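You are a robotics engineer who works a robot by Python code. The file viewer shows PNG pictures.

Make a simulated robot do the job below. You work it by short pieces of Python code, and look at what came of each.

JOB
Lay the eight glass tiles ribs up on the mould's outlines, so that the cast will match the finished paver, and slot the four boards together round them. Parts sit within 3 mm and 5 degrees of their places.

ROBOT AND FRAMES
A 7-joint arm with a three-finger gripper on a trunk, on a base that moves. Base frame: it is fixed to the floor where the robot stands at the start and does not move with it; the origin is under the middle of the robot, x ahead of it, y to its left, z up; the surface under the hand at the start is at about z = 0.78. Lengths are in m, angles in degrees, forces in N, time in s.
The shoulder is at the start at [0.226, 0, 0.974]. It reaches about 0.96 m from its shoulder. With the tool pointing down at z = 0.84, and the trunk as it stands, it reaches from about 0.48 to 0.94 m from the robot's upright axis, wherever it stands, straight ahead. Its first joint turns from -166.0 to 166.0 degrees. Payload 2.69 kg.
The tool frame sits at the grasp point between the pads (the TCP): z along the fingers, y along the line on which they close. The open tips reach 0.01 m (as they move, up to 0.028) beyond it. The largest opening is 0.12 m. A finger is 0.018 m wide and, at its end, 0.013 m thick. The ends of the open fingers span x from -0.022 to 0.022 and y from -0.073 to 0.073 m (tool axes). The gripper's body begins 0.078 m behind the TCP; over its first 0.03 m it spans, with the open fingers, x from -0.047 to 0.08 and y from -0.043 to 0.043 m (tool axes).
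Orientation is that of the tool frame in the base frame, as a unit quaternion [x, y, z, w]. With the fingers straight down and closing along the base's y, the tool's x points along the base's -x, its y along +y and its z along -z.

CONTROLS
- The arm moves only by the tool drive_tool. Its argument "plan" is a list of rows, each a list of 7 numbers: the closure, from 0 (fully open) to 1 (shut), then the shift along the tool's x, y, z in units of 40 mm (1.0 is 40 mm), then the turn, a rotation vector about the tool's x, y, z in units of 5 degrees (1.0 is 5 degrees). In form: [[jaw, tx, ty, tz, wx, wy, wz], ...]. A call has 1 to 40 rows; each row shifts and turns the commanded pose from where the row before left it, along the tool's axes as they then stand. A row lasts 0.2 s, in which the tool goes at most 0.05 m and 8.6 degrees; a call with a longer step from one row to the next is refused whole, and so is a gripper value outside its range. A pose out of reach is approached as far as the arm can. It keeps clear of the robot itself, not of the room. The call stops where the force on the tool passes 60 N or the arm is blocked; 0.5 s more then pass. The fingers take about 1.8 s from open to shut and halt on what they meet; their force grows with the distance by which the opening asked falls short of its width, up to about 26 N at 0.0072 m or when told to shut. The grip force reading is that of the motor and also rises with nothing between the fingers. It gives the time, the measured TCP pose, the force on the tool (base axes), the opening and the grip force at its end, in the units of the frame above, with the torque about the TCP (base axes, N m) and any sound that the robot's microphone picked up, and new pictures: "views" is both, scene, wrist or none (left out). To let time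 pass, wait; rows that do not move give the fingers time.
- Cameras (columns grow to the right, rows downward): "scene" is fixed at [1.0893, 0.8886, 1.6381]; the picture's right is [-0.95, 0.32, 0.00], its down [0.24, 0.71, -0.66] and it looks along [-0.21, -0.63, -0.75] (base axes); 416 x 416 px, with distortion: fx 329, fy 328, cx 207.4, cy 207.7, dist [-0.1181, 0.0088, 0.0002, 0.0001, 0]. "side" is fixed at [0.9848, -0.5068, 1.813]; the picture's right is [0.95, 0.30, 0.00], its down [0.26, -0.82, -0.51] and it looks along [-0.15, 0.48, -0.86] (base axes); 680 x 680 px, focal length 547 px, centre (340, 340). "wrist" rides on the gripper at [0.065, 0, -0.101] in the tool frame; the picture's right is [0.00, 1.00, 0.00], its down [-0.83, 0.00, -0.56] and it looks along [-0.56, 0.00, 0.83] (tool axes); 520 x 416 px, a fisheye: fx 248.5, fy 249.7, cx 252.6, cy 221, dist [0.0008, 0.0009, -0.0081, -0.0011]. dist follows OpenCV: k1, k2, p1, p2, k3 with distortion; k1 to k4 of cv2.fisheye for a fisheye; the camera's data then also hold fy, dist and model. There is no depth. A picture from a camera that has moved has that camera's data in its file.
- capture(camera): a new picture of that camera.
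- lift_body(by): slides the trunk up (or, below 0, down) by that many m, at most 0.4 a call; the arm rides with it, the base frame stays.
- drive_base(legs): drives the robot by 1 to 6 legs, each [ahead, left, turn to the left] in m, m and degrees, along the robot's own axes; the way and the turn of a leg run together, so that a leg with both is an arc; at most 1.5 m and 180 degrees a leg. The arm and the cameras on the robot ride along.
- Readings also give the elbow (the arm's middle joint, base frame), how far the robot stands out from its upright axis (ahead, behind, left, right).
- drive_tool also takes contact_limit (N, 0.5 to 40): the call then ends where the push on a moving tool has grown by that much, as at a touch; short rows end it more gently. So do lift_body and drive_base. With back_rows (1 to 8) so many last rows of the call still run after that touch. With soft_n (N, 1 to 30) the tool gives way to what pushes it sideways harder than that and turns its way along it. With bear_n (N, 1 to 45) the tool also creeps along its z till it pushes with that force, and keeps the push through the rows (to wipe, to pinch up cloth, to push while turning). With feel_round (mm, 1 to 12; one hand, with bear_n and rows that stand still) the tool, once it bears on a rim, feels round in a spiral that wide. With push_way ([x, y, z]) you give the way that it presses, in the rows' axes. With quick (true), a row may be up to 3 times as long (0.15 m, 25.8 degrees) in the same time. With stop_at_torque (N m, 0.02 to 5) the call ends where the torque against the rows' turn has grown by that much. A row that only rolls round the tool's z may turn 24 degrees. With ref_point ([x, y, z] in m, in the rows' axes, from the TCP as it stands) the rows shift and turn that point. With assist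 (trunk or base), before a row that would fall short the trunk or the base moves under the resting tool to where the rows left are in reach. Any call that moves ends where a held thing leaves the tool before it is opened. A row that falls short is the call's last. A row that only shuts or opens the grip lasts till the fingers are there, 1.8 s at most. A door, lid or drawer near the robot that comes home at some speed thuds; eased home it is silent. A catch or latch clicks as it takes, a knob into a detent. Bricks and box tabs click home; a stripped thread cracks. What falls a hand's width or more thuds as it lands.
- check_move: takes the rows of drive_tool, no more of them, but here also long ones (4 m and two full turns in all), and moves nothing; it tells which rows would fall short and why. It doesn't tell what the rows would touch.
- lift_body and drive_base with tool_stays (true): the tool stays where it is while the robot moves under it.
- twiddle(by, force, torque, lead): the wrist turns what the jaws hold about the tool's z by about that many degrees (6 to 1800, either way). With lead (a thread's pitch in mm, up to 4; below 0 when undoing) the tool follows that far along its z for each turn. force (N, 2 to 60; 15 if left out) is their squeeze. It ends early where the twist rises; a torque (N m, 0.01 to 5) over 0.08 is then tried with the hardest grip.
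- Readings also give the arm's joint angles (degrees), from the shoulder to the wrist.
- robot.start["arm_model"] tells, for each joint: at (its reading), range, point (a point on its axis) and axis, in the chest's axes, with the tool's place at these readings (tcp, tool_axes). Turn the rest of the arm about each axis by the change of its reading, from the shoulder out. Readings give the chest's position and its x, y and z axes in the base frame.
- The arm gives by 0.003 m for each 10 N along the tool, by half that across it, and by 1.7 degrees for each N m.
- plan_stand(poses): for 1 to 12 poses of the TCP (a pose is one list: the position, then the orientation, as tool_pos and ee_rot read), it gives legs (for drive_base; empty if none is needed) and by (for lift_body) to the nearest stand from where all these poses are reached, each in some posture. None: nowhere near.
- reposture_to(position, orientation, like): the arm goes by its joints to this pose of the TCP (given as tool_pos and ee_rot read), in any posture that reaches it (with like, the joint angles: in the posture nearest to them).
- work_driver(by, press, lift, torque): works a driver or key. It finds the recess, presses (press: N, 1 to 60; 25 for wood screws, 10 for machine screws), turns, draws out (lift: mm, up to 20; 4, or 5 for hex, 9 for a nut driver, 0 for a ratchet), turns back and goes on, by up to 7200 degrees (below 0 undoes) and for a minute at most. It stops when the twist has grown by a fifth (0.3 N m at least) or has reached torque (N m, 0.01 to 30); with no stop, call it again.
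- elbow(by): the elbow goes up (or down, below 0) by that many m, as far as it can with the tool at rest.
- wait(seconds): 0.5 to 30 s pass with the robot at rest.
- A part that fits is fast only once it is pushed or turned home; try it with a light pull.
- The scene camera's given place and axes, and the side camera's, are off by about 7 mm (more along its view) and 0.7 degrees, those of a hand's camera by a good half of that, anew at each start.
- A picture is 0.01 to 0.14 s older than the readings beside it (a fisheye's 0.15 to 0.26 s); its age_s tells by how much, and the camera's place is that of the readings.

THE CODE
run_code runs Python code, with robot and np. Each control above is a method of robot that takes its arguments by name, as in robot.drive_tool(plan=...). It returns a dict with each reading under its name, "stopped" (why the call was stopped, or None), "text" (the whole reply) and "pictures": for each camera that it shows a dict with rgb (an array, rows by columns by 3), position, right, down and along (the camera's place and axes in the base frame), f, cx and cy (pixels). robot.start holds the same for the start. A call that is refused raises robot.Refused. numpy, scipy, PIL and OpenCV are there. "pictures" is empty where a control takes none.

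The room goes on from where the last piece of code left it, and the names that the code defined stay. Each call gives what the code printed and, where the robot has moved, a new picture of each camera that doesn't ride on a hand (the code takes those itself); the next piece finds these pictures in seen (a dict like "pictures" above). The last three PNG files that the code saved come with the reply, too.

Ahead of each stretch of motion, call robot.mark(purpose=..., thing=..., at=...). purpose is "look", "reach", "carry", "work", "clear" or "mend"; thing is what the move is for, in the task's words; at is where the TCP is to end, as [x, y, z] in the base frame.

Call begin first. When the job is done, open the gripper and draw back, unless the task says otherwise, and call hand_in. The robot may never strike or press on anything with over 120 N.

Request:
begin()

```text
The code runs in /workdir/runs/start0.
clock: 0.0
tool_pos: [0.5603, -0.2718, 1.0681]
ee_rot: [0.001, 1.0, 0.001, 0.0]
contact_force: [0.2, -0.3, 0.2]
ft_torque: [0.01, 0.0, 0.03]
gripper_width: 0.1201
finger_force: 0.0
joint angles: [-14.1, 113.8, 60.2, 94.1, 61.3, 115.2, 87.0]
elbow: [0.5451, 0.0493, 1.1337]
trunk travel left (down, up): [-0.551, 0.062]
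robot x, y, heading: [0.0004, 0.0022, -0.1]
stands out: [0.632, 0.306, 0.306, 0.353]
chest position: [0.1265, 0.001, 0.9726]
chest axes: [[1.0, 0.0, 0.0], [0.0, 1.0, 0.0], [0.0, 0.0, 1.0]]
at 0 s; pictures: scene, side
```

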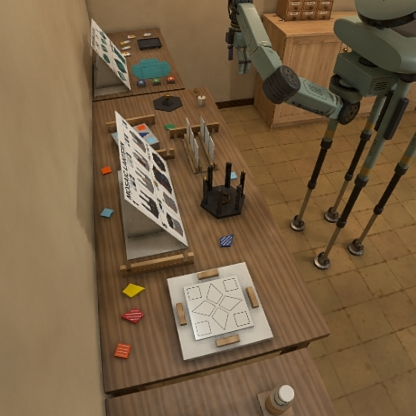

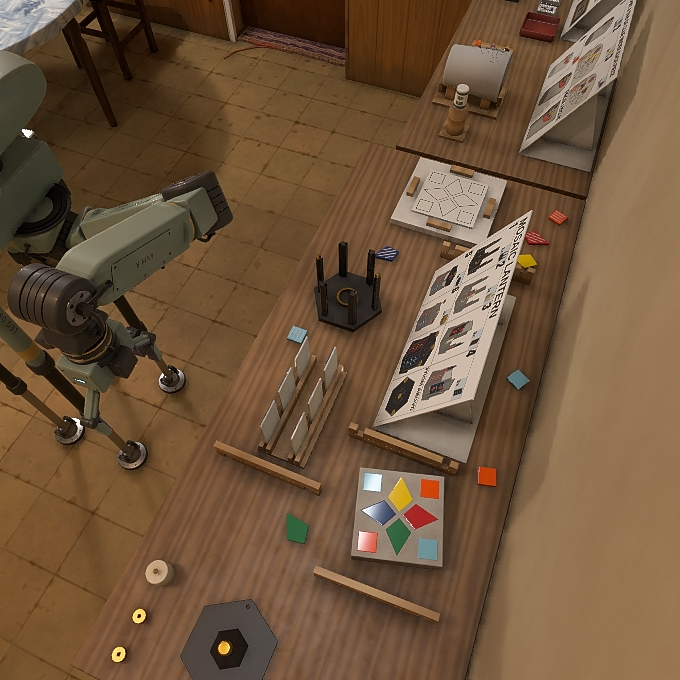

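```python
import cv2, json
from PIL import Image
print(robot.start.keys())
for k,v in robot.start.items():
    if k not in ('pictures',):
        print(k, v)
for k,p in robot.start['pictures'].items():
    print(k,{a:b for a,b in p.items() if a!='rgb'}, p['rgb'].shape)
def save(name,img,scale=1,box=None):
    a=np.asarray(img)
    if box is not None:
        a=a[box[1]:box[3],box[0]:box[2]]
    if scale!=1:
        a=cv2.resize(a,None,fx=scale,fy=scale,interpolation=cv2.INTER_CUBIC)
    Image.fromarray(a).save(name)
S0=robot.start['pictures']
save('scene.png',S0['scene']['rgb'],3)
save('side1.png',S0['side']['rgb'],4,(340,130,620,410))
save('side2.png',S0['side']['rgb'],4,(200,400,520,660))
```

```text
dict_keys(['stopped', 'text', 'clock', 'tool_pos', 'ee_rot', 'contact_force', 'ft_torque', 'gripper_width', 'finger_force', 'joint angles', 'elbow', 'trunk travel left (down, up)', 'robot x, y, heading', 'stands out', 'chest position', 'chest axes', 'pictures', 'arm_model'])
stopped None
text clock: 0.0
tool_pos: [0.5603, -0.2718, 1.0681]
ee_rot: [0.001, 1.0, 0.001, 0.0]
contact_force: [0.2, -0.3, 0.2]
ft_torque: [0.01, 0.0, 0.03]
gripper_width: 0.1201
finger_force: 0.0
joint angles: [-14.1, 113.8, 60.2, 94.1, 61.3, 115.2, 87.0]
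elbow: [0.5451, 0.0493, 1.1337]
trunk travel left (down, up): [-0.551, 0.062]
robot x, y, heading: [0.0004, 0.0022, -0.1]
stands out: [0.632, 0.306, 0.306, 0.353]
chest position: [0.1265, 0.001, 0.9726]
chest axes: [[1.0, 0.0, 0.0], [0.0, 1.0, 0.0], [0.0, 0.0, 1.0]]
clock 0.0
tool_pos [0.5603, -0.2718, 1.0681]
ee_rot [0.001, 1.0, 0.001, 0.0]
contact_force [0.2, -0.3, 0.2]
ft_torque [0.01, 0.0, 0.03]
gripper_width 0.1201
finger_force 0.0
joint angles [-14.1, 113.8, 60.2, 94.1, 61.3, 115.2, 87.0]
elbow [0.5451, 0.0493, 1.1337]
trunk travel left (down, up) [-0.551, 0.062]
robot x, y, heading [0.0004, 0.0022, -0.1]
stands out [0.632, 0.306, 0.306, 0.353]
chest position [0.1265, 0.001, 0.9726]
chest axes [[1.0, 0.0, 0.0], [0.0, 1.0, 0.0], [0.0, 0.0, 1.0]]
arm_model {'at': [-14.08, 113.78, 60.17, 94.15, 61.32, 115.16, 87.01], 'range': [[-164.0, 164.0], [-66.0, 124.0], [-147.0, 147.0], [2.0, 147.0], [-164.0, 164.0], [-115.0, 115.0], [-172.0, 172.0]], 'point': [[0.1, 0.0, 0.1], [0.1, 0.0, 0.0], [0.1959, 0.024, 0.0435], [0.4201, 0.0487, 0.1612], [0.4459, -0.0499, 0.2255], [0.4342, -0.2712, 0.3295], [0.4343, -0.2711, 0.2595]], 'axis': [[0.0, 0.0, -1.0], [0.2432, -0.97, 0.0], [0.8877, 0.2226, 0.4032], [0.4602, -0.3974, -0.7939], [-0.0478, -0.904, 0.4248], [0.9986, -0.0525, 0.0006], [0.0007, 0.0004, -1.0]], 'slides': [False, False, False, False, False, False, False], 'tcp': [0.4344, -0.2711, 0.0941], 'tool_axes': [[-1.0, 0.0003, -0.0007], [0.0003, 1.0, 0.0004], [0.0007, 0.0004, -1.0]]}
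scene {'position': array([1.0893, 0.8886, 1.6381]), 'right': array([-0.9485,  0.3169,  0.    ]), 'down': array([ 0.2381,  0.7126, -0.66  ]), 'along': array([-0.2092, -0.6259, -0.7513]), 'f': 329.0, 'cx': 207.4, 'cy': 207.7, 'fy': 328.0, 'dist': array([-1.181e-01,  8.800e-03,  2.000e-04,  1.000e-04,  0.000e+00]), 'model': 'radial', 'age_s': 0.108} (416, 416, 3)
wrist {'position': array([ 0.497 , -0.2711,  1.1692]), 'right': array([-2.7e-03,  1.0e+00,  2.0e-04]), 'down': array([0.8305, 0.0022, 0.557 ]), 'along': array([ 0.557 ,  0.0016, -0.8305]), 'f': 248.5, 'cx': 252.6, 'cy': 221.0, 'fy': 249.7, 'dist': array([ 0.0008,  0.0009, -0.0081, -0.0011]), 'model': 'fisheye', 'age_s': 0.225} (416, 520, 3)
side {'position': array([ 0.9848, -0.5068,  1.813 ]), 'right': array([0.9527, 0.3038, 0.    ]), 'down': array([ 0.2617, -0.8206, -0.508 ]), 'along': array([-0.1544,  0.484 , -0.8613]), 'f': 547.4, 'cx': 340.0, 'cy': 340.0, 'age_s': 0.103} (680, 680, 3)
at 0 s; pictures: scene.png, side1.png, side2.png
```

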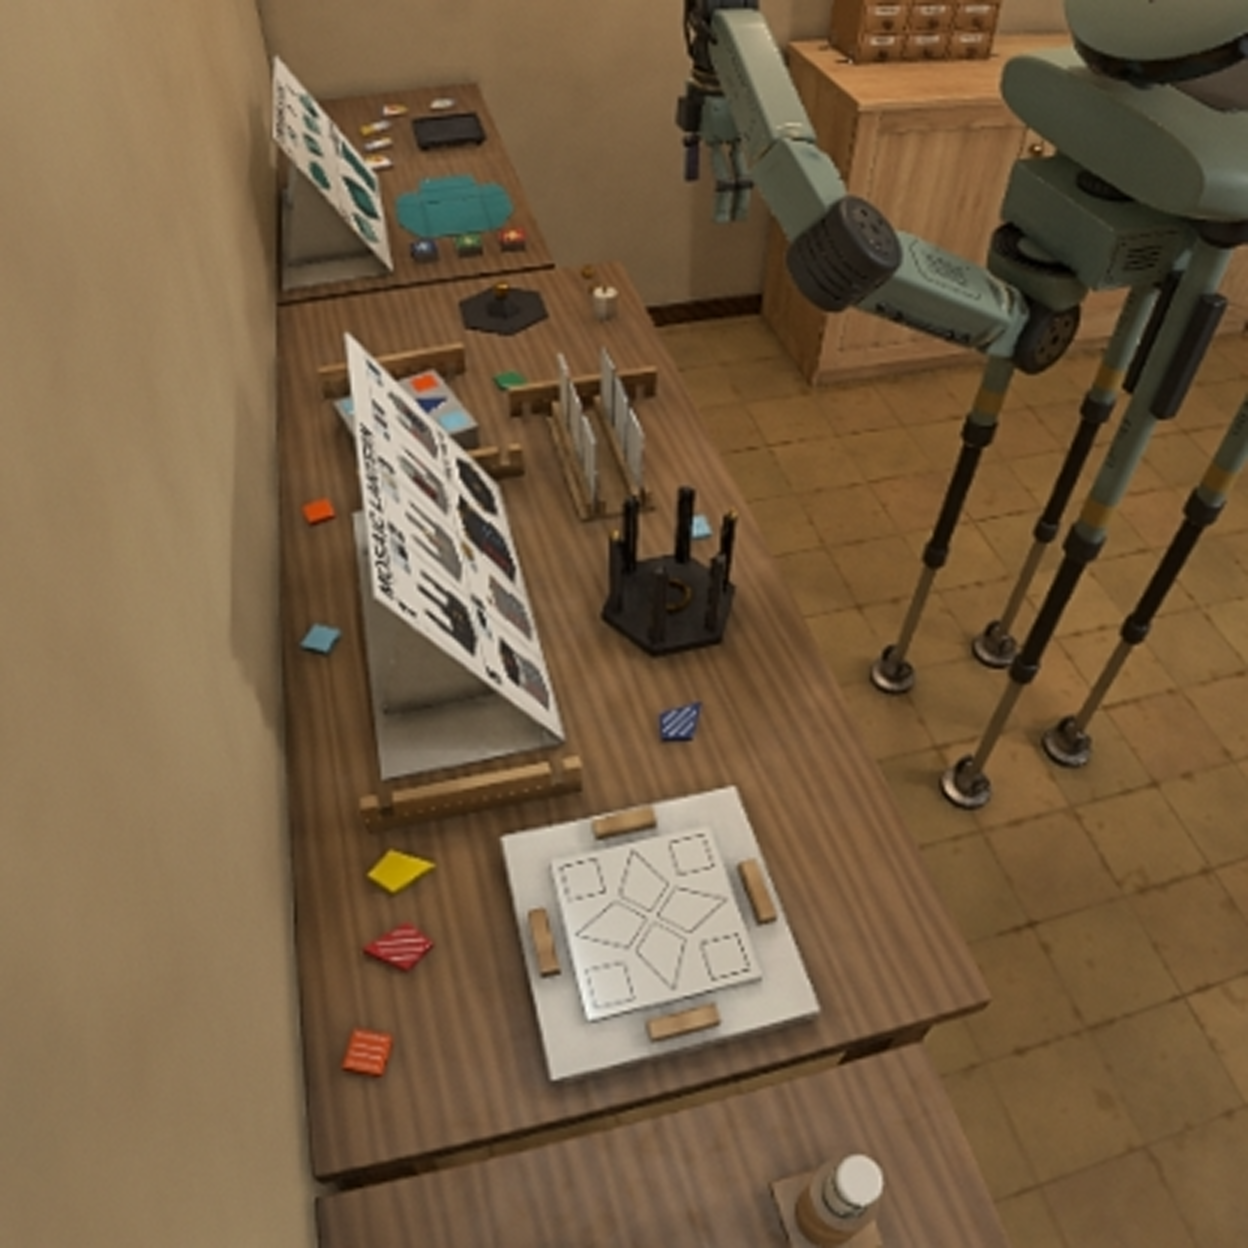

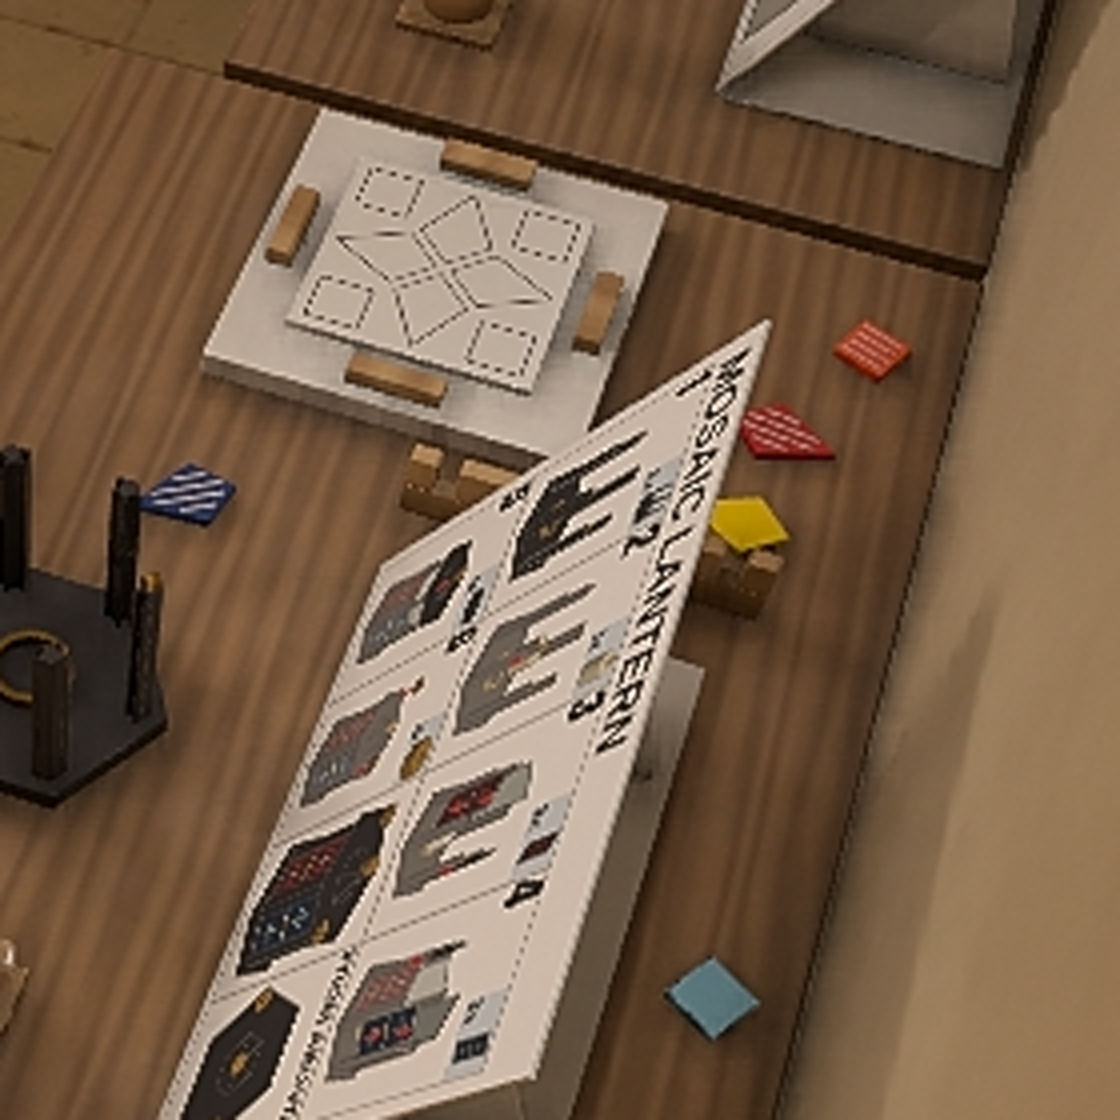

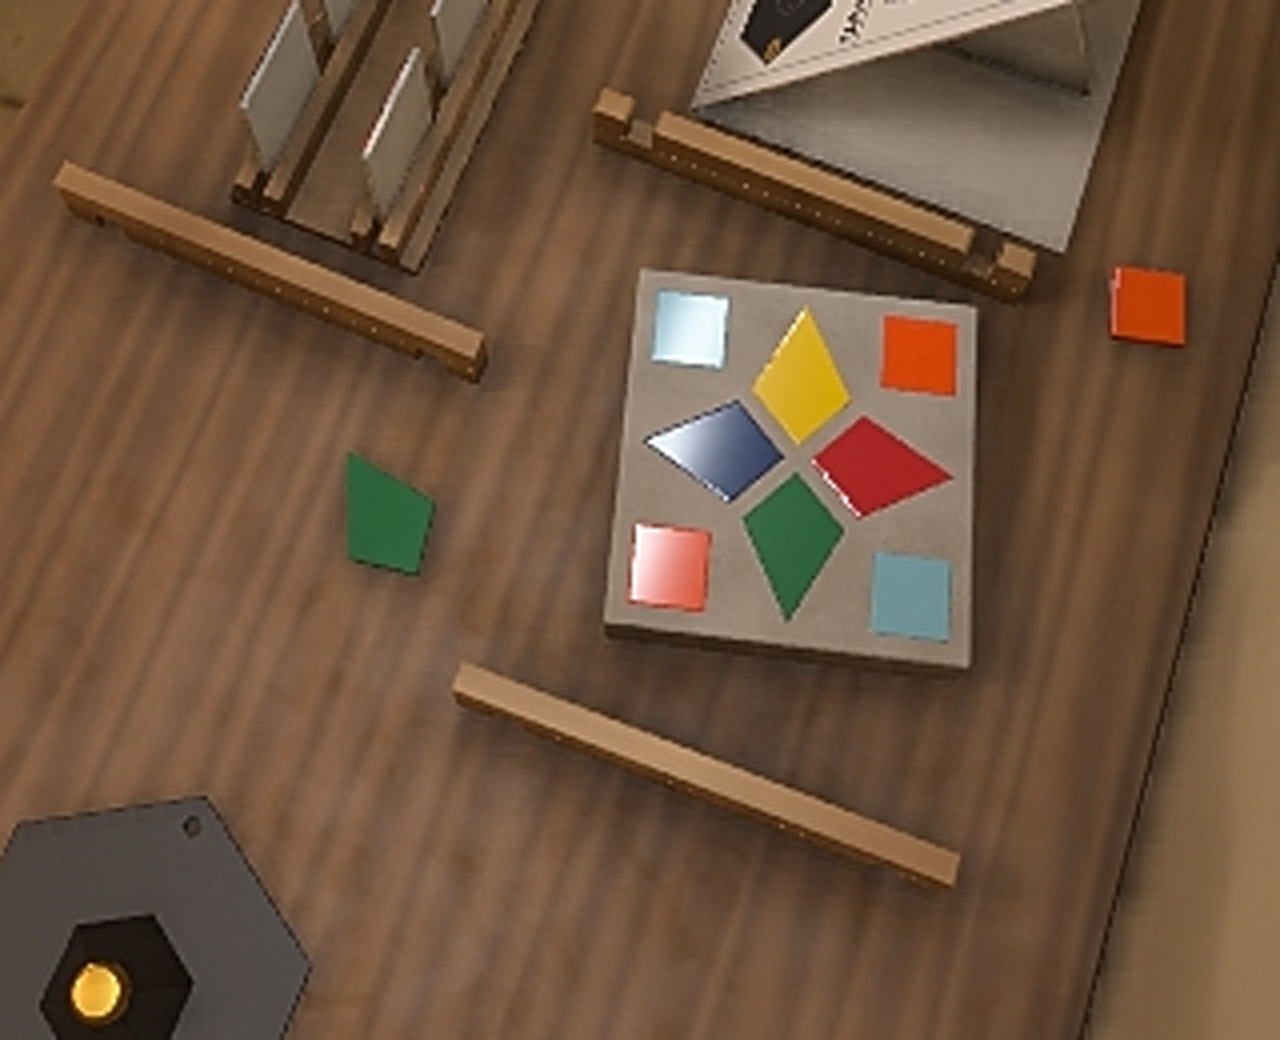

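```python
from scipy.spatial.transform import Rotation as Rot
def camR(c): return np.array([c['right'],c['down'],c['along']],float)
def project(c,P):
    P=np.asarray(P,float); sh=P.shape[:-1]; P=P.reshape(-1,3)
    Q=(P-np.asarray(c['position']))@camR(c).T
    fx=c['f']; fy=c.get('fy',fx); m=c.get('model')
    if m=='fisheye':
        r=np.hypot(Q[:,0],Q[:,1]); th=np.arctan2(r,Q[:,2]); k=c['dist']
        td=th*(1+k[0]*th**2+k[1]*th**4+k[2]*th**6+k[3]*th**8)
        s=td/np.maximum(r,1e-12); x=Q[:,0]*s; y=Q[:,1]*s
    else:
        x=Q[:,0]/Q[:,2]; y=Q[:,1]/Q[:,2]
        if m=='radial':
            k1,k2,p1,p2,k3=c['dist']; r2=x*x+y*y; d=1+k1*r2+k2*r2**2+k3*r2**3
            x,y=x*d+2*p1*x*y+p2*(r2+2*x*x), y*d+p1*(r2+2*y*y)+2*p2*x*y
    return np.stack([fx*x+c['cx'],fy*y+c['cy']],-1).reshape(sh+(2,))
def ray(c,uv):
    uv=np.asarray(uv,float).reshape(-1,2)
    fx=c['f']; fy=c.get('fy',fx); m=c.get('model')
    x=(uv[:,0]-c['cx'])/fx; y=(uv[:,1]-c['cy'])/fy
    if m=='fisheye':
        td=np.hypot(x,y); th=td.copy(); k=c['dist']
        for i in range(20): th=td/(1+k[0]*th**2+k[1]*th**4+k[2]*th**6+k[3]*th**8)
        s=np.sin(th)/np.maximum(td,1e-12); d=np.stack([x*s,y*s,np.cos(th)],-1)
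    else:
        if m=='radial':
            K=np.array([[fx,0,c['cx']],[0,fy,c['cy']],[0,0,1]])
            p=cv2.undistortPointsIter(uv.reshape(-1,1,2),K,np.array(c['dist']),None,None,(3,50,1e-10)).reshape(-1,2); x,y=p[:,0],p[:,1]
        d=np.stack([x,y,np.ones_like(x)],-1)
    d=d@camR(c); return d/np.linalg.norm(d,axis=1,keepdims=True)
def onz(c,uv,z):
    d=ray(c,uv); o=np.asarray(c['position']); t=(z-o[2])/d[:,2]
    return o+d*t[:,None]
def tri(obs):
    A=np.zeros((3,3)); b=np.zeros(3); L=[]
    for c,uv in obs:
        d=ray(c,uv)[0]; M=np.eye(3)-np.outer(d,d); A+=M; b+=M@np.asarray(c['position']); L.append((M,np.asarray(c['position'])))
    P=np.linalg.solve(A,b); return P,[float(np.linalg.norm(M@(P-o))) for M,o in L]
def ortho(c,x0,x1,y0,y1,z,res=0.001,grid=0.05,img=None):
    # picture: up = +x, left = +y
    xs=np.arange(x1,x0,-res); ys=np.arange(y1,y0,-res)
    X,Y=np.meshgrid(xs,ys,indexing='ij'); P=np.stack([X,Y,np.full_like(X,z)],-1)
    uv=project(c,P).astype(np.float32)
    im=cv2.remap(np.ascontiguousarray(c['rgb'] if img is None else img),uv[...,0],uv[...,1],cv2.INTER_CUBIC)
    if grid:
        for gx in np.arange(np.ceil(x0/grid)*grid,x1,grid):
            r=int(round((x1-gx)/res)); cv2.line(im,(0,r),(12,r),(0,255,255),1); cv2.putText(im,'%.2f'%gx,(14,r+4),0,0.4,(0,255,255),1)
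            for gy in np.arange(np.ceil(y0/grid)*grid,y1,grid):
                q=int(round((y1-gy)/res)); cv2.drawMarker(im,(q,r),(0,255,255),0,5,1)
        for gy in np.arange(np.ceil(y0/grid)*grid,y1,grid):
            q=int(round((y1-gy)/res)); cv2.putText(im,'%.2f'%gy,(q-16,12),0,0.4,(0,255,255),1)
    return im
save('o_side.png',ortho(S0['side'],0.55,1.3,-0.75,0.7,0.78,0.001,0.1))
save('o_scene.png',ortho(S0['scene'],0.55,1.3,-0.75,0.7,0.78,0.001,0.1))
save('w.png',S0['wrist']['rgb'],2)
```

```text
at 0 s; pictures: o_side.png, o_scene.png, w.png
```

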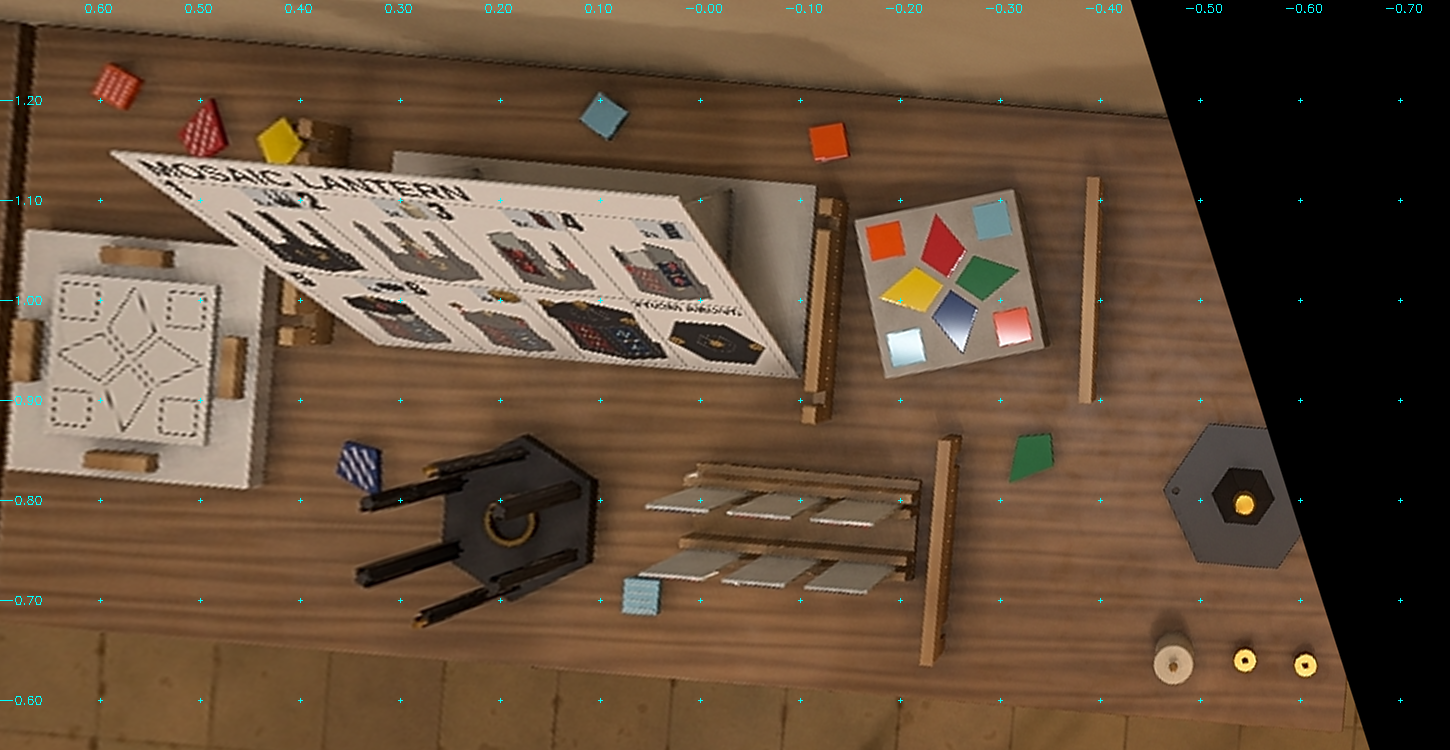

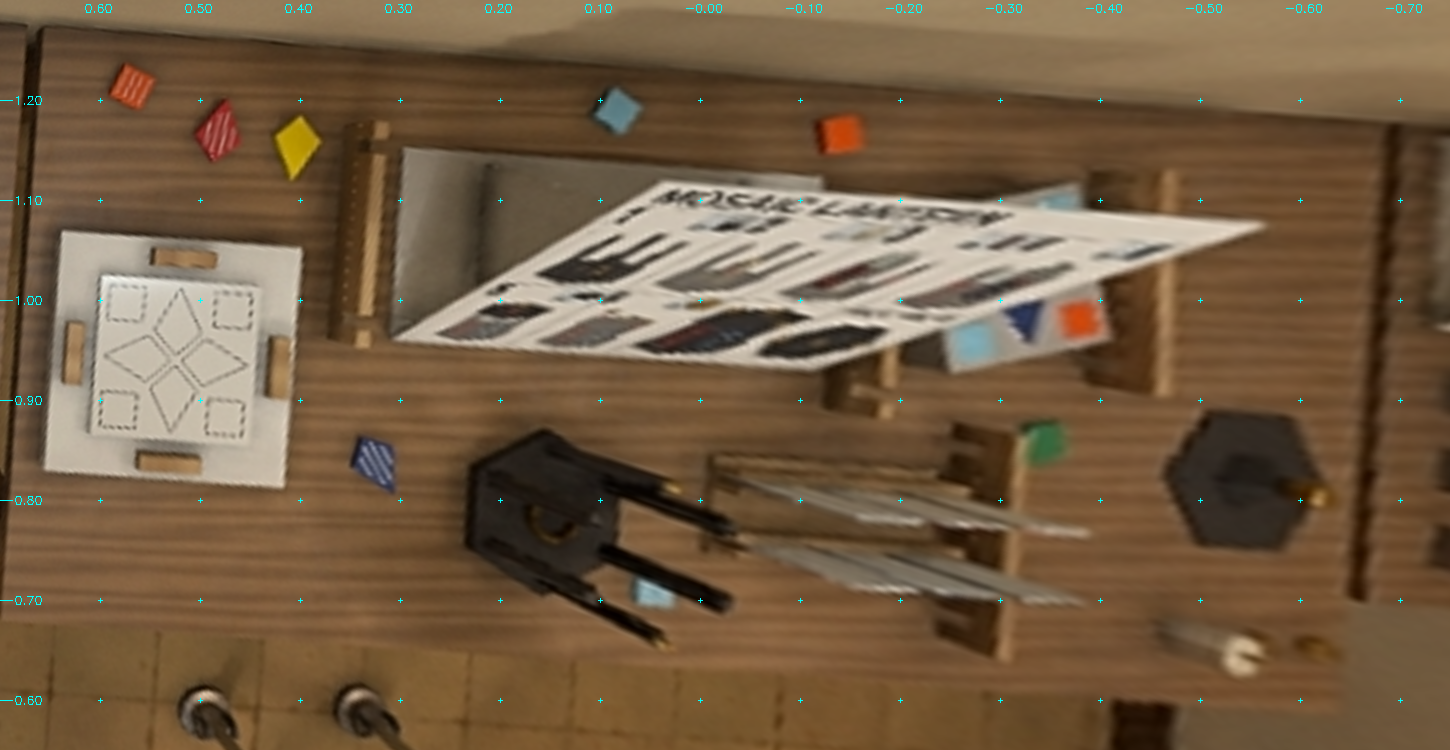

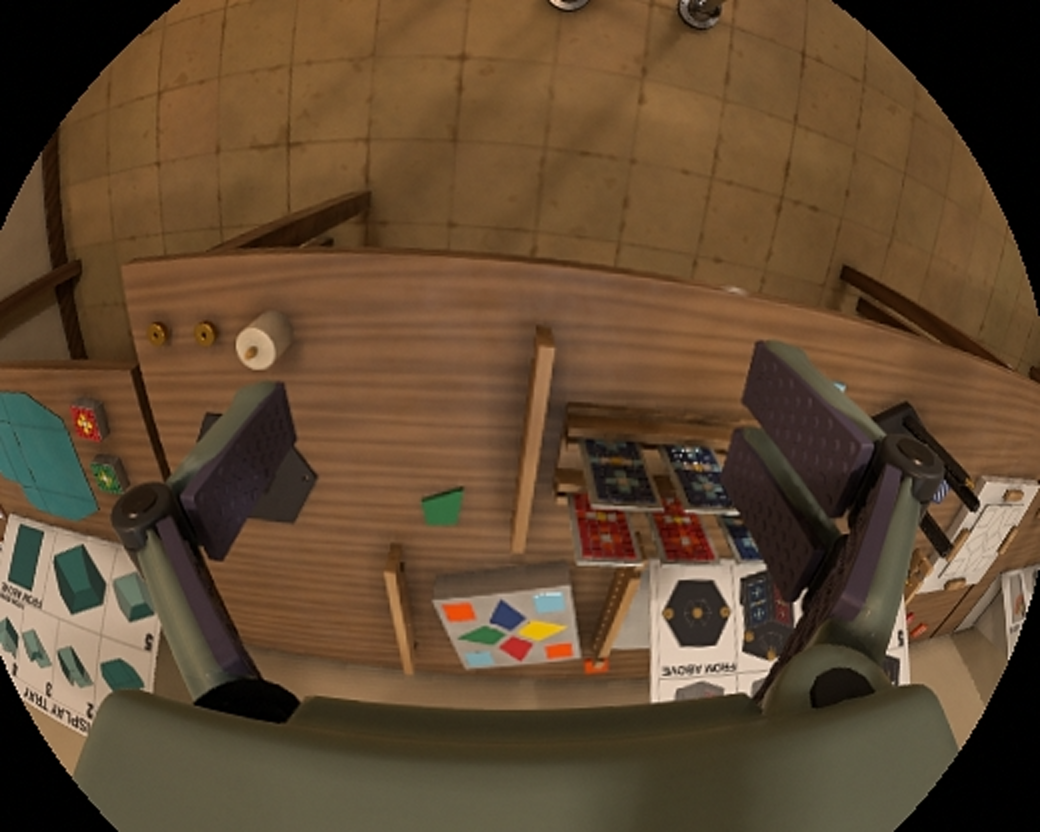

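```python
def avgcap(name,n=8):
    acc=None
    for i in range(n):
        r=robot.capture(camera=name); c=r['pictures'][name]
        acc=c['rgb'].astype(np.float32) if acc is None else acc+c['rgb']
    c=dict(c); c['rgb']=np.clip(acc/n+0.5,0,255).astype(np.uint8); return c,r
A_side,r=avgcap('side',6); A_scene,r=avgcap('scene',6); A_w0,r=avgcap('wrist',6)
print(r['text']); print(r.keys())
def gam(a,g=0.7): return (255*(a/255.)**g).astype(np.uint8)
def montage(items,cols,size=400):
    ims=[]
    for img,(u,v),h in items:
        s=size/(2*h); M=np.array([[s,0,size/2-s*u],[0,s,size/2-s*v]])
        ims.append(cv2.warpAffine(np.ascontiguousarray(img),M,(size,size),flags=cv2.INTER_CUBIC))
    while len(ims)%cols: ims.append(np.zeros_like(ims[0]))
    return np.vstack([np.hstack(ims[i:i+cols]) for i in range(0,len(ims),cols)])
g=gam(A_side['rgb'])
save('m1.png',montage([(g,p,20) for p in [(558,217),(535,238),(526,261),(518,380),(487,476),(297,528),(297,334),(387,253)]],4,350))
g2=gam(A_scene['rgb'])
save('m2.png',montage([(g2,p,16) for p in [(122,351),(133,315),(133,290),(107,213),(106,170),(170,127),(233,175),(226,240)]],4,350))
save('m3.png',gam(A_w0['rgb']),3,(40,130,500,380))
```

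```text
taken
dict_keys(['stopped', 'text', 'taken', 'pictures'])
at 0 s; pictures: m1.png, m2.png, m3.png
```

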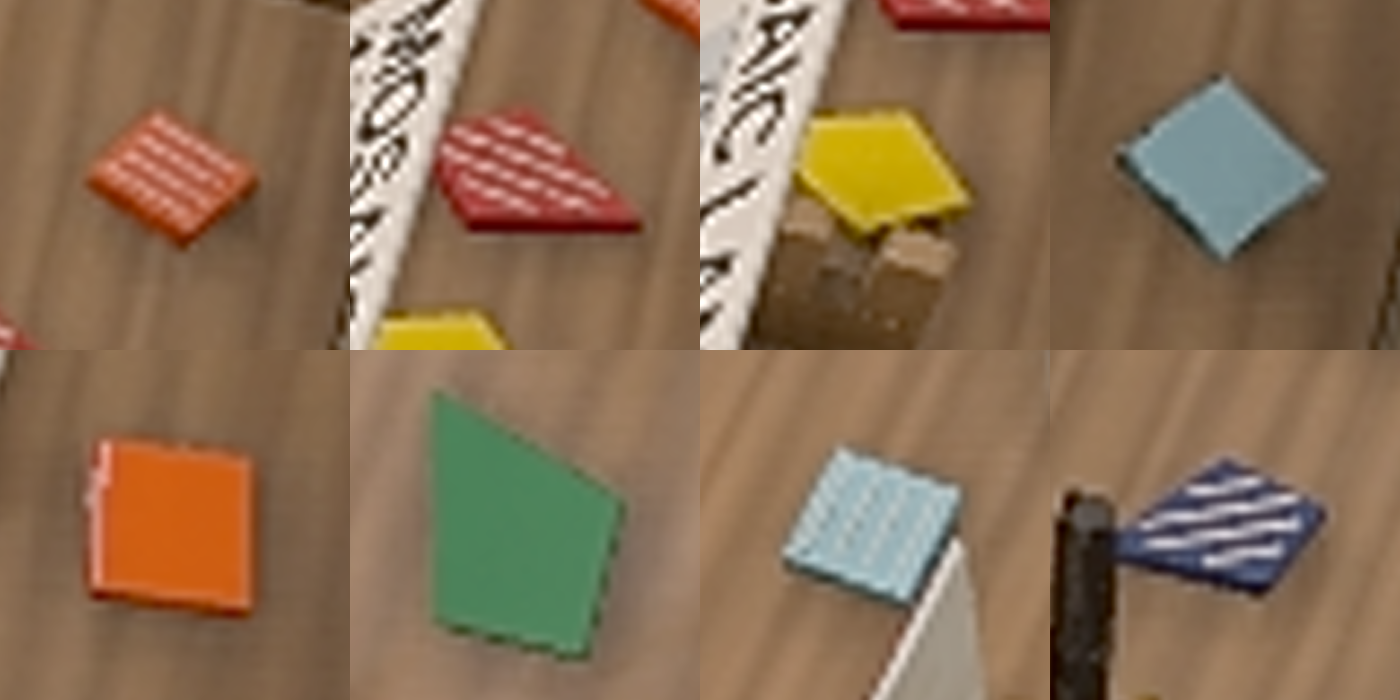

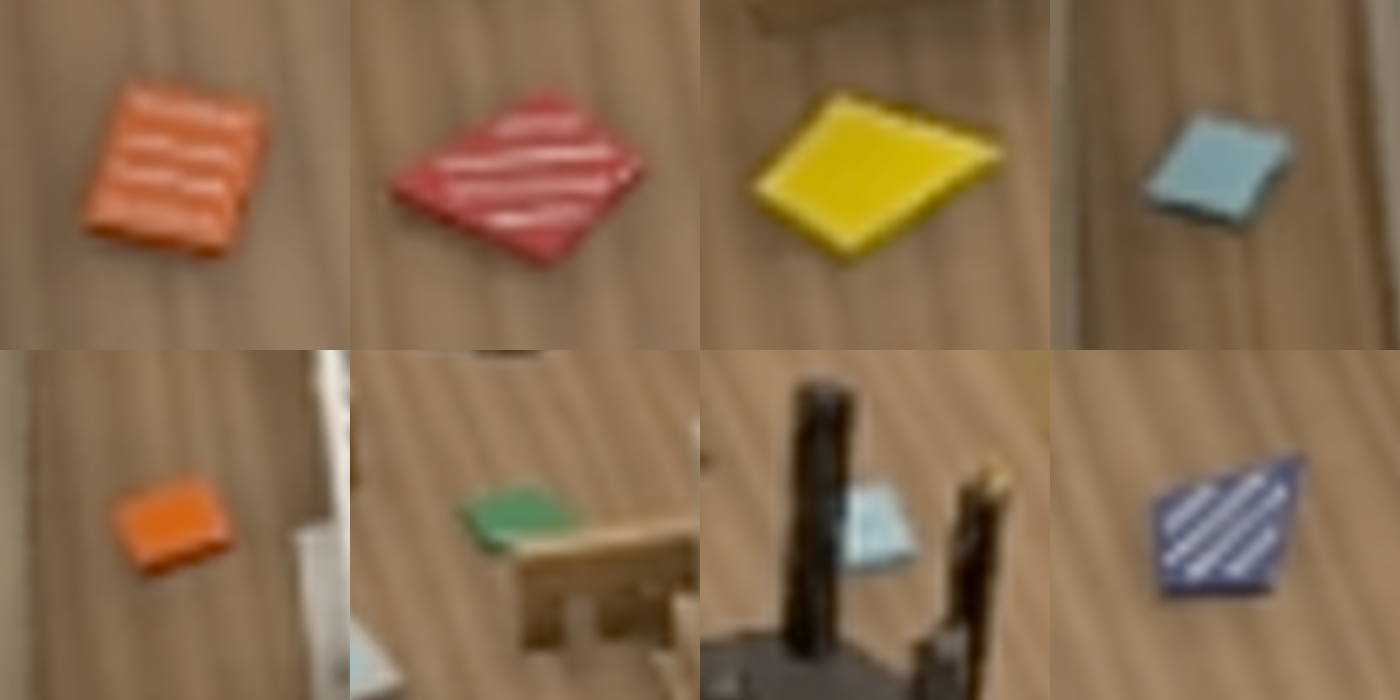

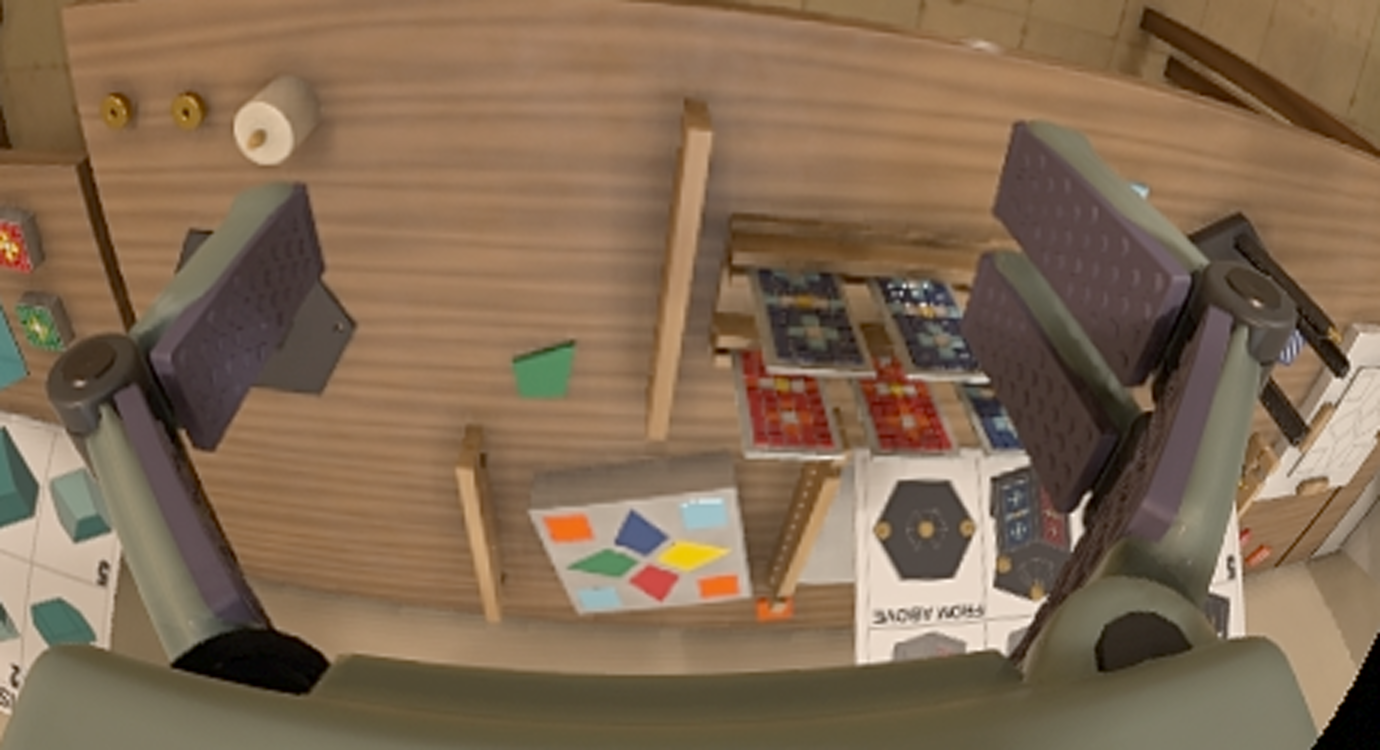

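```python
def zoom(img,box,s,step=10):
    x0,y0,x1,y1=box
    M=np.array([[s,0,-s*x0],[0,s,-s*y0]],float)
    im=cv2.warpAffine(np.ascontiguousarray(img),M,(int((x1-x0)*s),int((y1-y0)*s)),flags=cv2.INTER_CUBIC)
    if step:
        for u in range(int(np.ceil(x0/step)*step),x1,step):
            cv2.line(im,(int((u-x0)*s),0),(int((u-x0)*s),6),(0,255,255),1); cv2.putText(im,str(u),(int((u-x0)*s)-12,18),0,0.38,(0,255,255),1)
        for v in range(int(np.ceil(y0/step)*step),y1,step):
            cv2.line(im,(0,int((v-y0)*s)),(6,int((v-y0)*s)),(0,255,255),1); cv2.putText(im,str(v),(8,int((v-y0)*s)+4),0,0.38,(0,255,255),1)
    return im
save('z1.png',zoom(g2,(100,220,290,380),7))
save('z2.png',zoom(g2,(90,80,240,220),8))
save('z3.png',zoom(g,(380,140,560,300),7))
```

```text
at 0 s; pictures: z1.png, z2.png, z3.png
```

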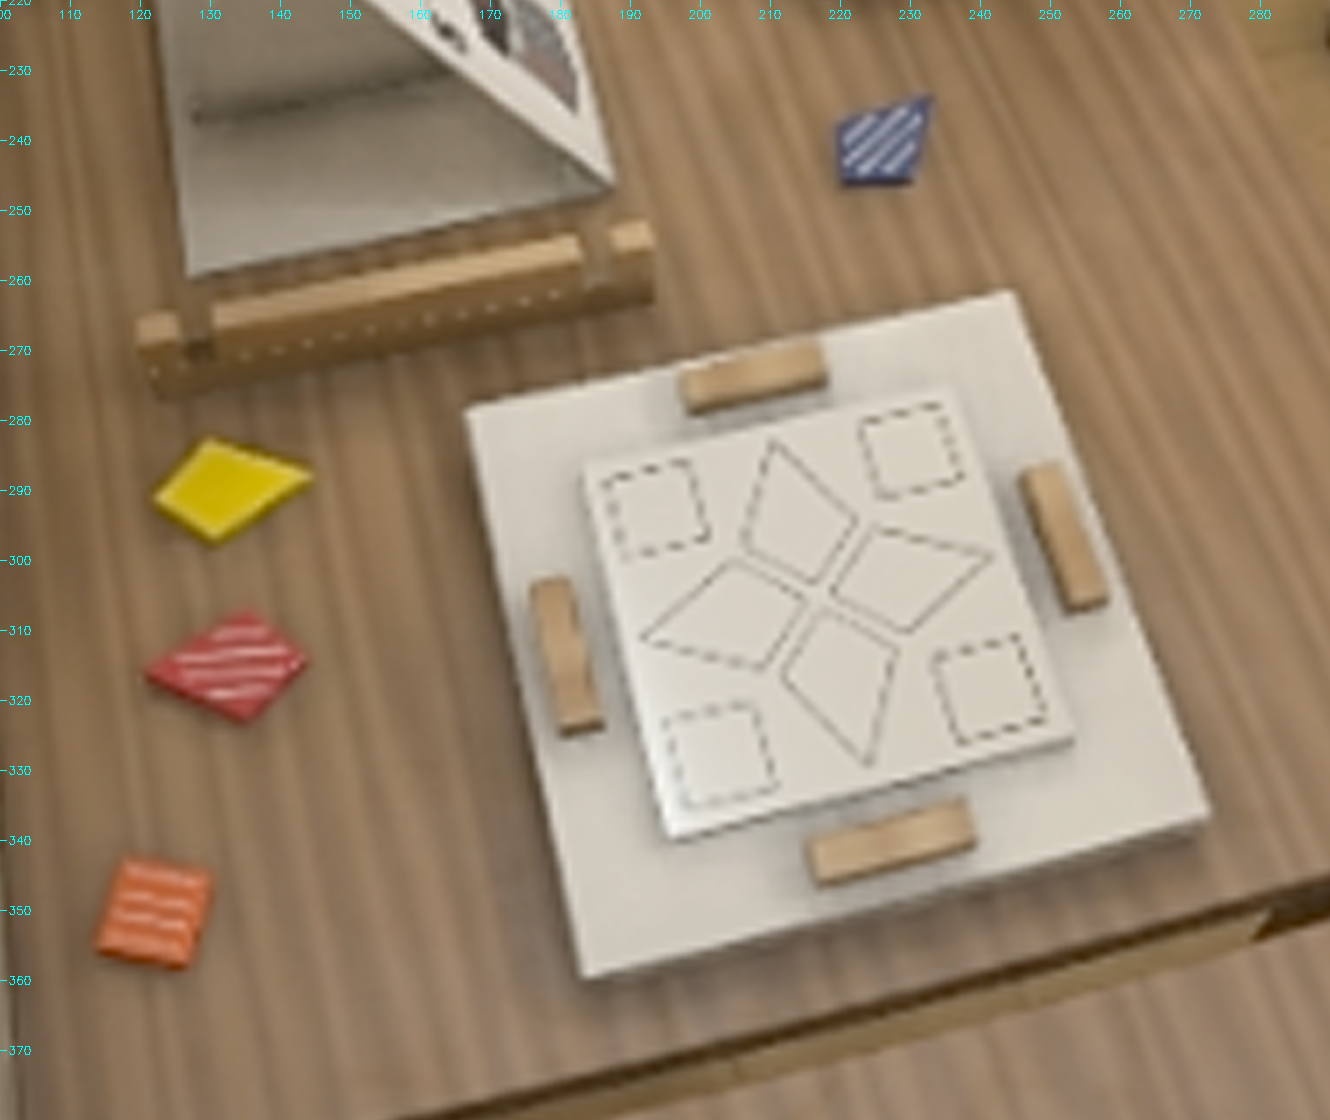

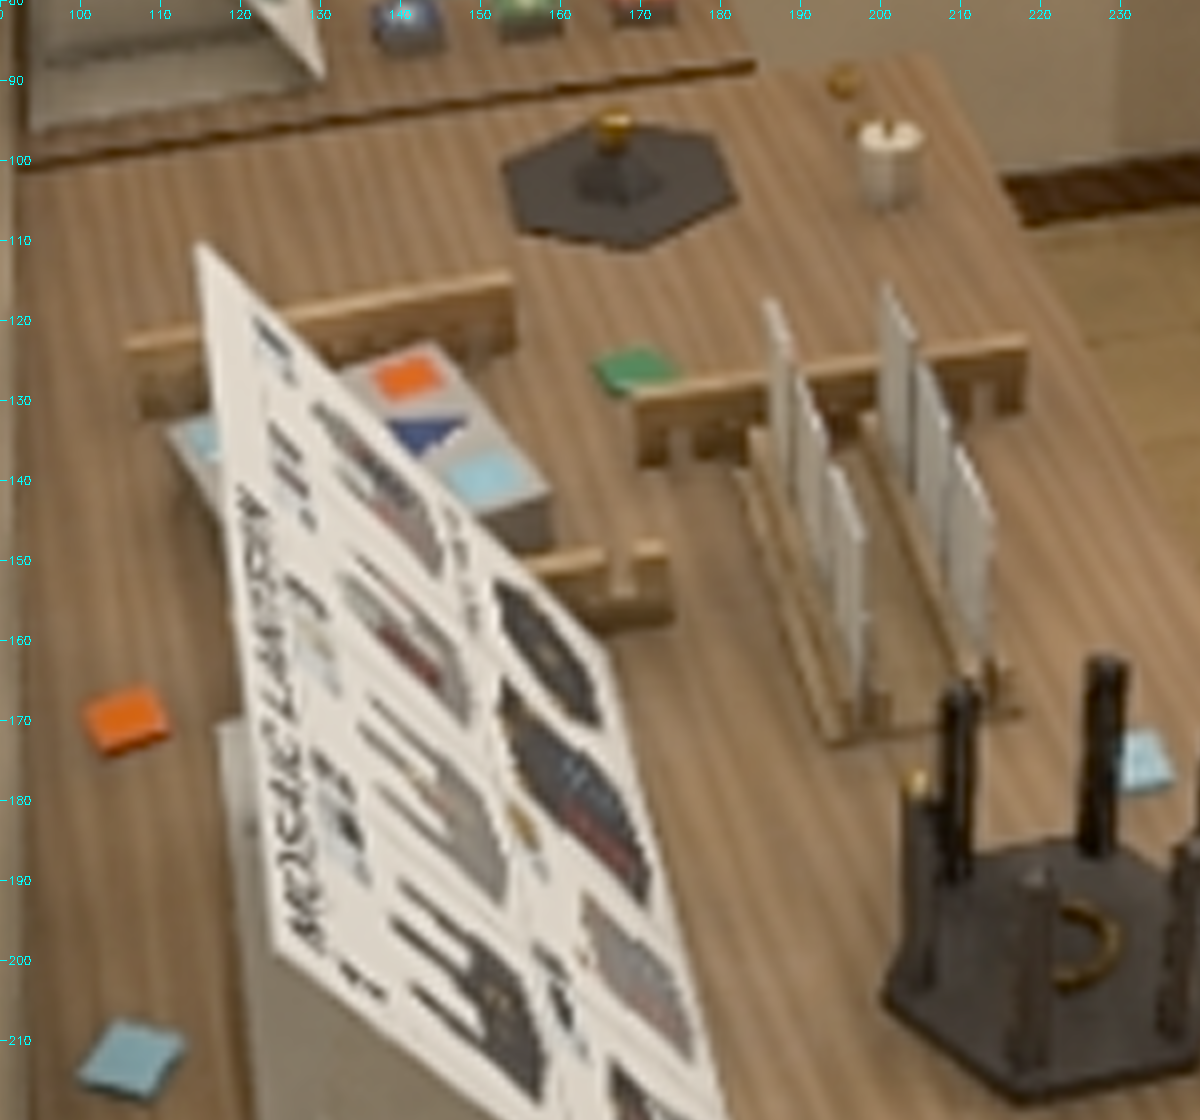

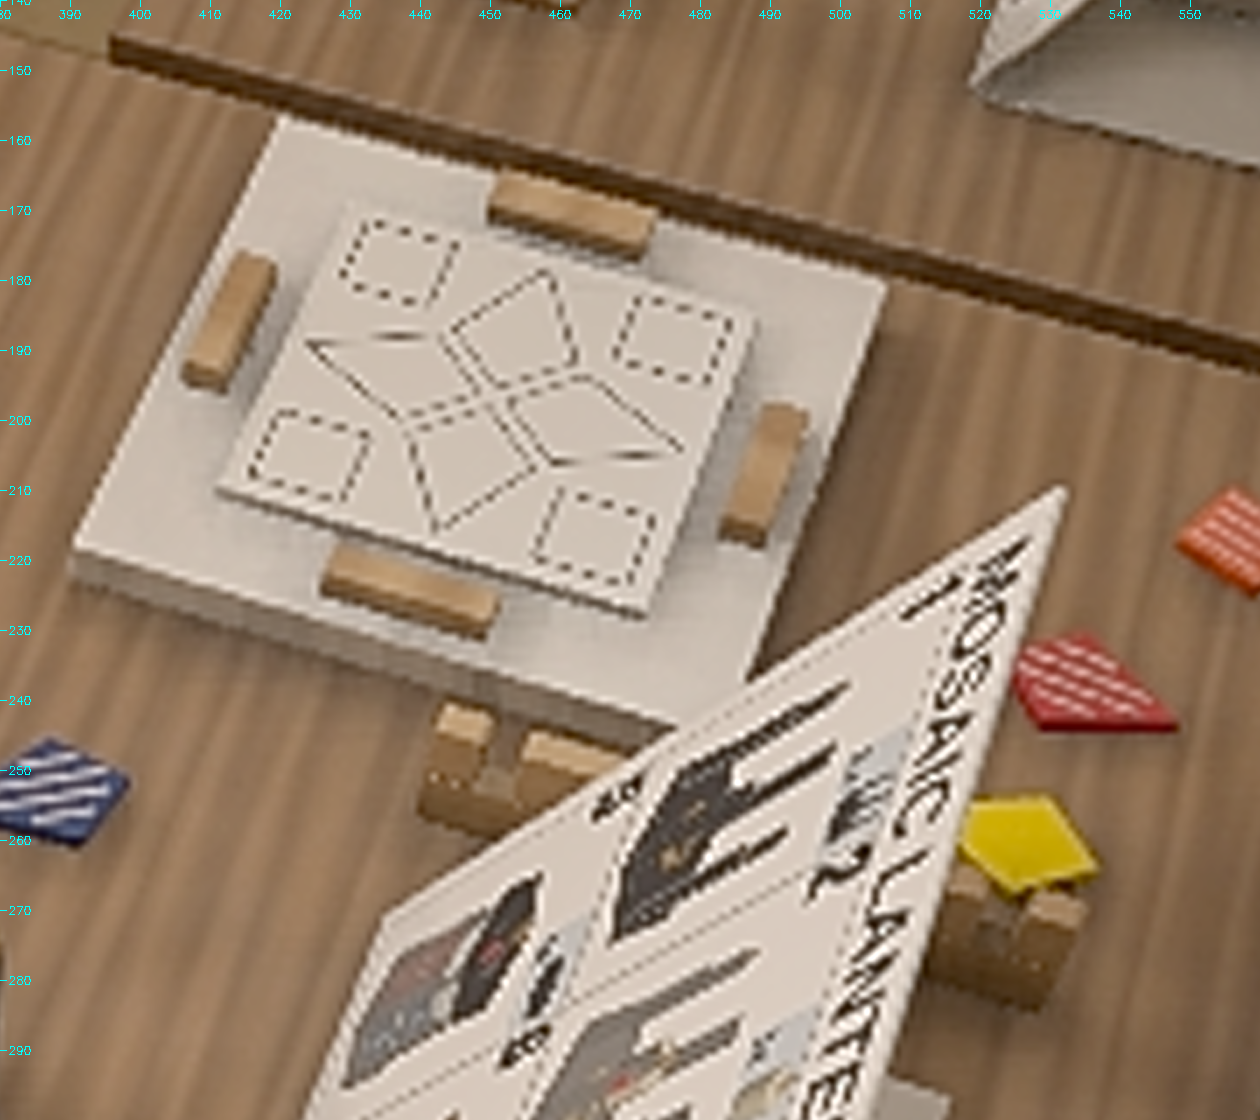

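```python
def a1(x,y): return (100+x/7,220+y/7)
def a2(x,y): return (90+x/8,80+y/8)
def a3(x,y): return (380+x/7,140+y/7)
def s2(x,y): return (200+(x+.5)/4-.5,400+(y+.5)/4-.5)
def s1(x,y): return (340+(x+.5)/4-.5,130+(y+.5)/4-.5)
def sc3(x,y): return ((x+.5)/3-.5,(y+.5)/3-.5)
def w3(x,y): return (40+(x+.5)/3-.5,130+(y+.5)/3-.5)
pts={
'base_nr':dict(sc=a1(1013,290),sd=a3(74,542)),
'base_nl':dict(sc=a1(1210,815),sd=a3(281,116)),
'base_fl':dict(sc=a1(583,977),sd=a3(886,287)),
'pad_fr':dict(sc=a1(583,465),sd=a3(646,610)),
'pad_nl':dict(sc=a1(1073,738),sd=a3(352,203)),
'pad_fl':dict(sc=a1(672,838),sd=a3(757,318)),
'pad_nr':dict(sc=a1(951,388),sd=a3(217,485)),
'kite_r':dict(sc=a1(773,438),sd=a3(438,531)),
'kite_n':dict(sc=a1(993,555),sd=a3(305,342)),
'kite_l':dict(sc=a1(868,768),sd=a3(548,268)),
'kite_f':dict(sc=a1(640,638),sd=a3(686,453)),
'centre':dict(sc=a1(818,594),sd=a3(494,399)),
'stop_r':dict(sc=a1(752,372),sd=a3(415,577)),
'stop_n':dict(sc=a1(1066,531),sd=a3(232,315)),
'stop_l':dict(sc=a1(892,842),sd=a3(574,203)),
'stop_f':dict(sc=a1(564,652),sd=a3(766,463)),
'b1_n':dict(sc=a1(632,236),sd=a3(464,716)),
'b1_f':dict(sc=a1(157,328),sd=a3(1057,908)),
'stand_tl':dict(sc=a2(276,953),sd=a3(1063,488)),
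'stand_tr':dict(sc=a2(200,243),sd=s1(533,1078)),
'stand_bl':dict(sc=a1(613,183),sd=a3(385,918)),
'stand_br':dict(sc=a2(607,652),sd=s2(694,103)),
'blue':dict(sc=a1(878,145),sd=(387.2,252.7)),
'lb_s':dict(sc=a2(131,1056),sd=(518,379.3)),
'or_s':dict(sc=a2(126,716),sd=(487,475.7)),
'or_r':dict(sc=a1(156,909),sd=(557.8,216.8)),
'b2_n':dict(sc=a2(651,546),sd=s2(614,104)),
'b3_n':dict(sc=a2(1026,338),sd=s2(60,174),w=w3(700,122)),
'b3_f':dict(sc=a2(634,399),sd=s2(483,349),w=w3(657,438)),
'b4_n':dict(sc=a2(513,274),sd=s2(458,675),w=w3(466,466)),
'b4_f':dict(sc=a2(126,343),sd=s2(957,870),w=w3(492,620)),
'pav_or':dict(sc=a2(408,377),sd=s2(670,567),w=w3(569,527)),
'pav_lb':dict(sc=a2(483,476),sd=s2(690,329),w=w3(703,513)),
'candle':dict(sc=a2(890,135),sd=(157,573),w=w3(261,135)),
'post_a':dict(sc=sc3(686,492),sd=(319,257)),
'post_b':dict(sc=sc3(730,517),sd=(318,258)),
}
del pts['post_a'],pts['post_b']
C={'sc':A_scene,'sd':A_side,'w':A_w0}
for k,o in pts.items():
    P,e=tri([(C[a],uv) for a,uv in o.items()]); print(k,P.round(4),np.round(e,4))
save('z1.png',zoom(g,(270,220,410,400),6))
save('z2.png',zoom(g2,(170,100,290,230),8))
```

```text
base_nr [0.8181 0.4308 0.8051] [0.0018 0.0018]
base_nl [0.8367 0.6635 0.8059] [0.0014 0.0014]
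base_fl [1.0695 0.6452 0.8038] [0.0006 0.0006]
pad_fr [1.0145 0.4555 0.8109] [0.0007 0.0007]
pad_nl [0.8735 0.6212 0.8099] [0.0015 0.0015]
pad_fl [1.0261 0.6091 0.8091] [0. 0.]
pad_nr [0.8607 0.4683 0.8091] [0.0025 0.0025]
kite_r [0.9387 0.4684 0.812 ] [0.0012 0.0012]
kite_n [0.8738 0.5437 0.8118] [0.0018 0.0018]
kite_l [0.9496 0.608  0.8118] [0.0012 0.0012]
kite_f [1.0142 0.5327 0.811 ] [0.0007 0.0007]
centre [0.9441 0.5372 0.8115] [0.001 0.001]
stop_r [0.9369 0.4398 0.8171] [0.0022 0.0022]
stop_n [0.845  0.5452 0.8156] [0.0009 0.0009]
stop_l [0.952  0.6382 0.8172] [0.001 0.001]
stop_f [1.0426 0.5314 0.816 ] [0.0014 0.0014]
b1_n [0.9665 0.3707 0.8318] [0.0022 0.0022]
b1_f [1.1643 0.3522 0.8297] [0.0012 0.0012]
stand_tl [1.1079 0.3055 1.0477] [0.0019 0.0019]
stand_tr [ 1.0761 -0.1137  1.0452] [0.0032 0.0032]
stand_bl [0.9595 0.314  0.7897] [0.0029 0.0029]
stand_br [ 0.9276 -0.1     0.79  ] [0.0036 0.0036]
blue [0.8394 0.3322 0.7905] [0.0039 0.0039]
lb_s [1.1858 0.0907 0.7893] [0.0024 0.0024]
or_s [ 1.161  -0.1311  0.7889] [0.0036 0.0036]
or_r [1.2112 0.572  0.7924] [0.0001 0.0001]
b2_n [ 0.8944 -0.1273  0.8276] [0.0045 0.0045]
b3_n [ 0.6504 -0.241   0.8187] [0.0116 0.0041 0.0098]
b3_f [ 0.87   -0.2575  0.819 ] [0.0061 0.0039 0.0037]
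b4_n [ 0.9045 -0.3935  0.8197] [0.0081 0.0055 0.0055]
b4_f [ 1.1218 -0.4024  0.8206] [0.0059 0.0063 0.0049]
pav_or [ 0.9785 -0.323   0.8147] [0.0072 0.0057 0.0043]
pav_lb [ 0.9581 -0.2199  0.8164] [0.0073 0.0051 0.0042]
candle [ 0.6516 -0.4818  0.8132] [0.0106 0.0061 0.0083]
at 0 s; pictures: z1.png, z2.png
```

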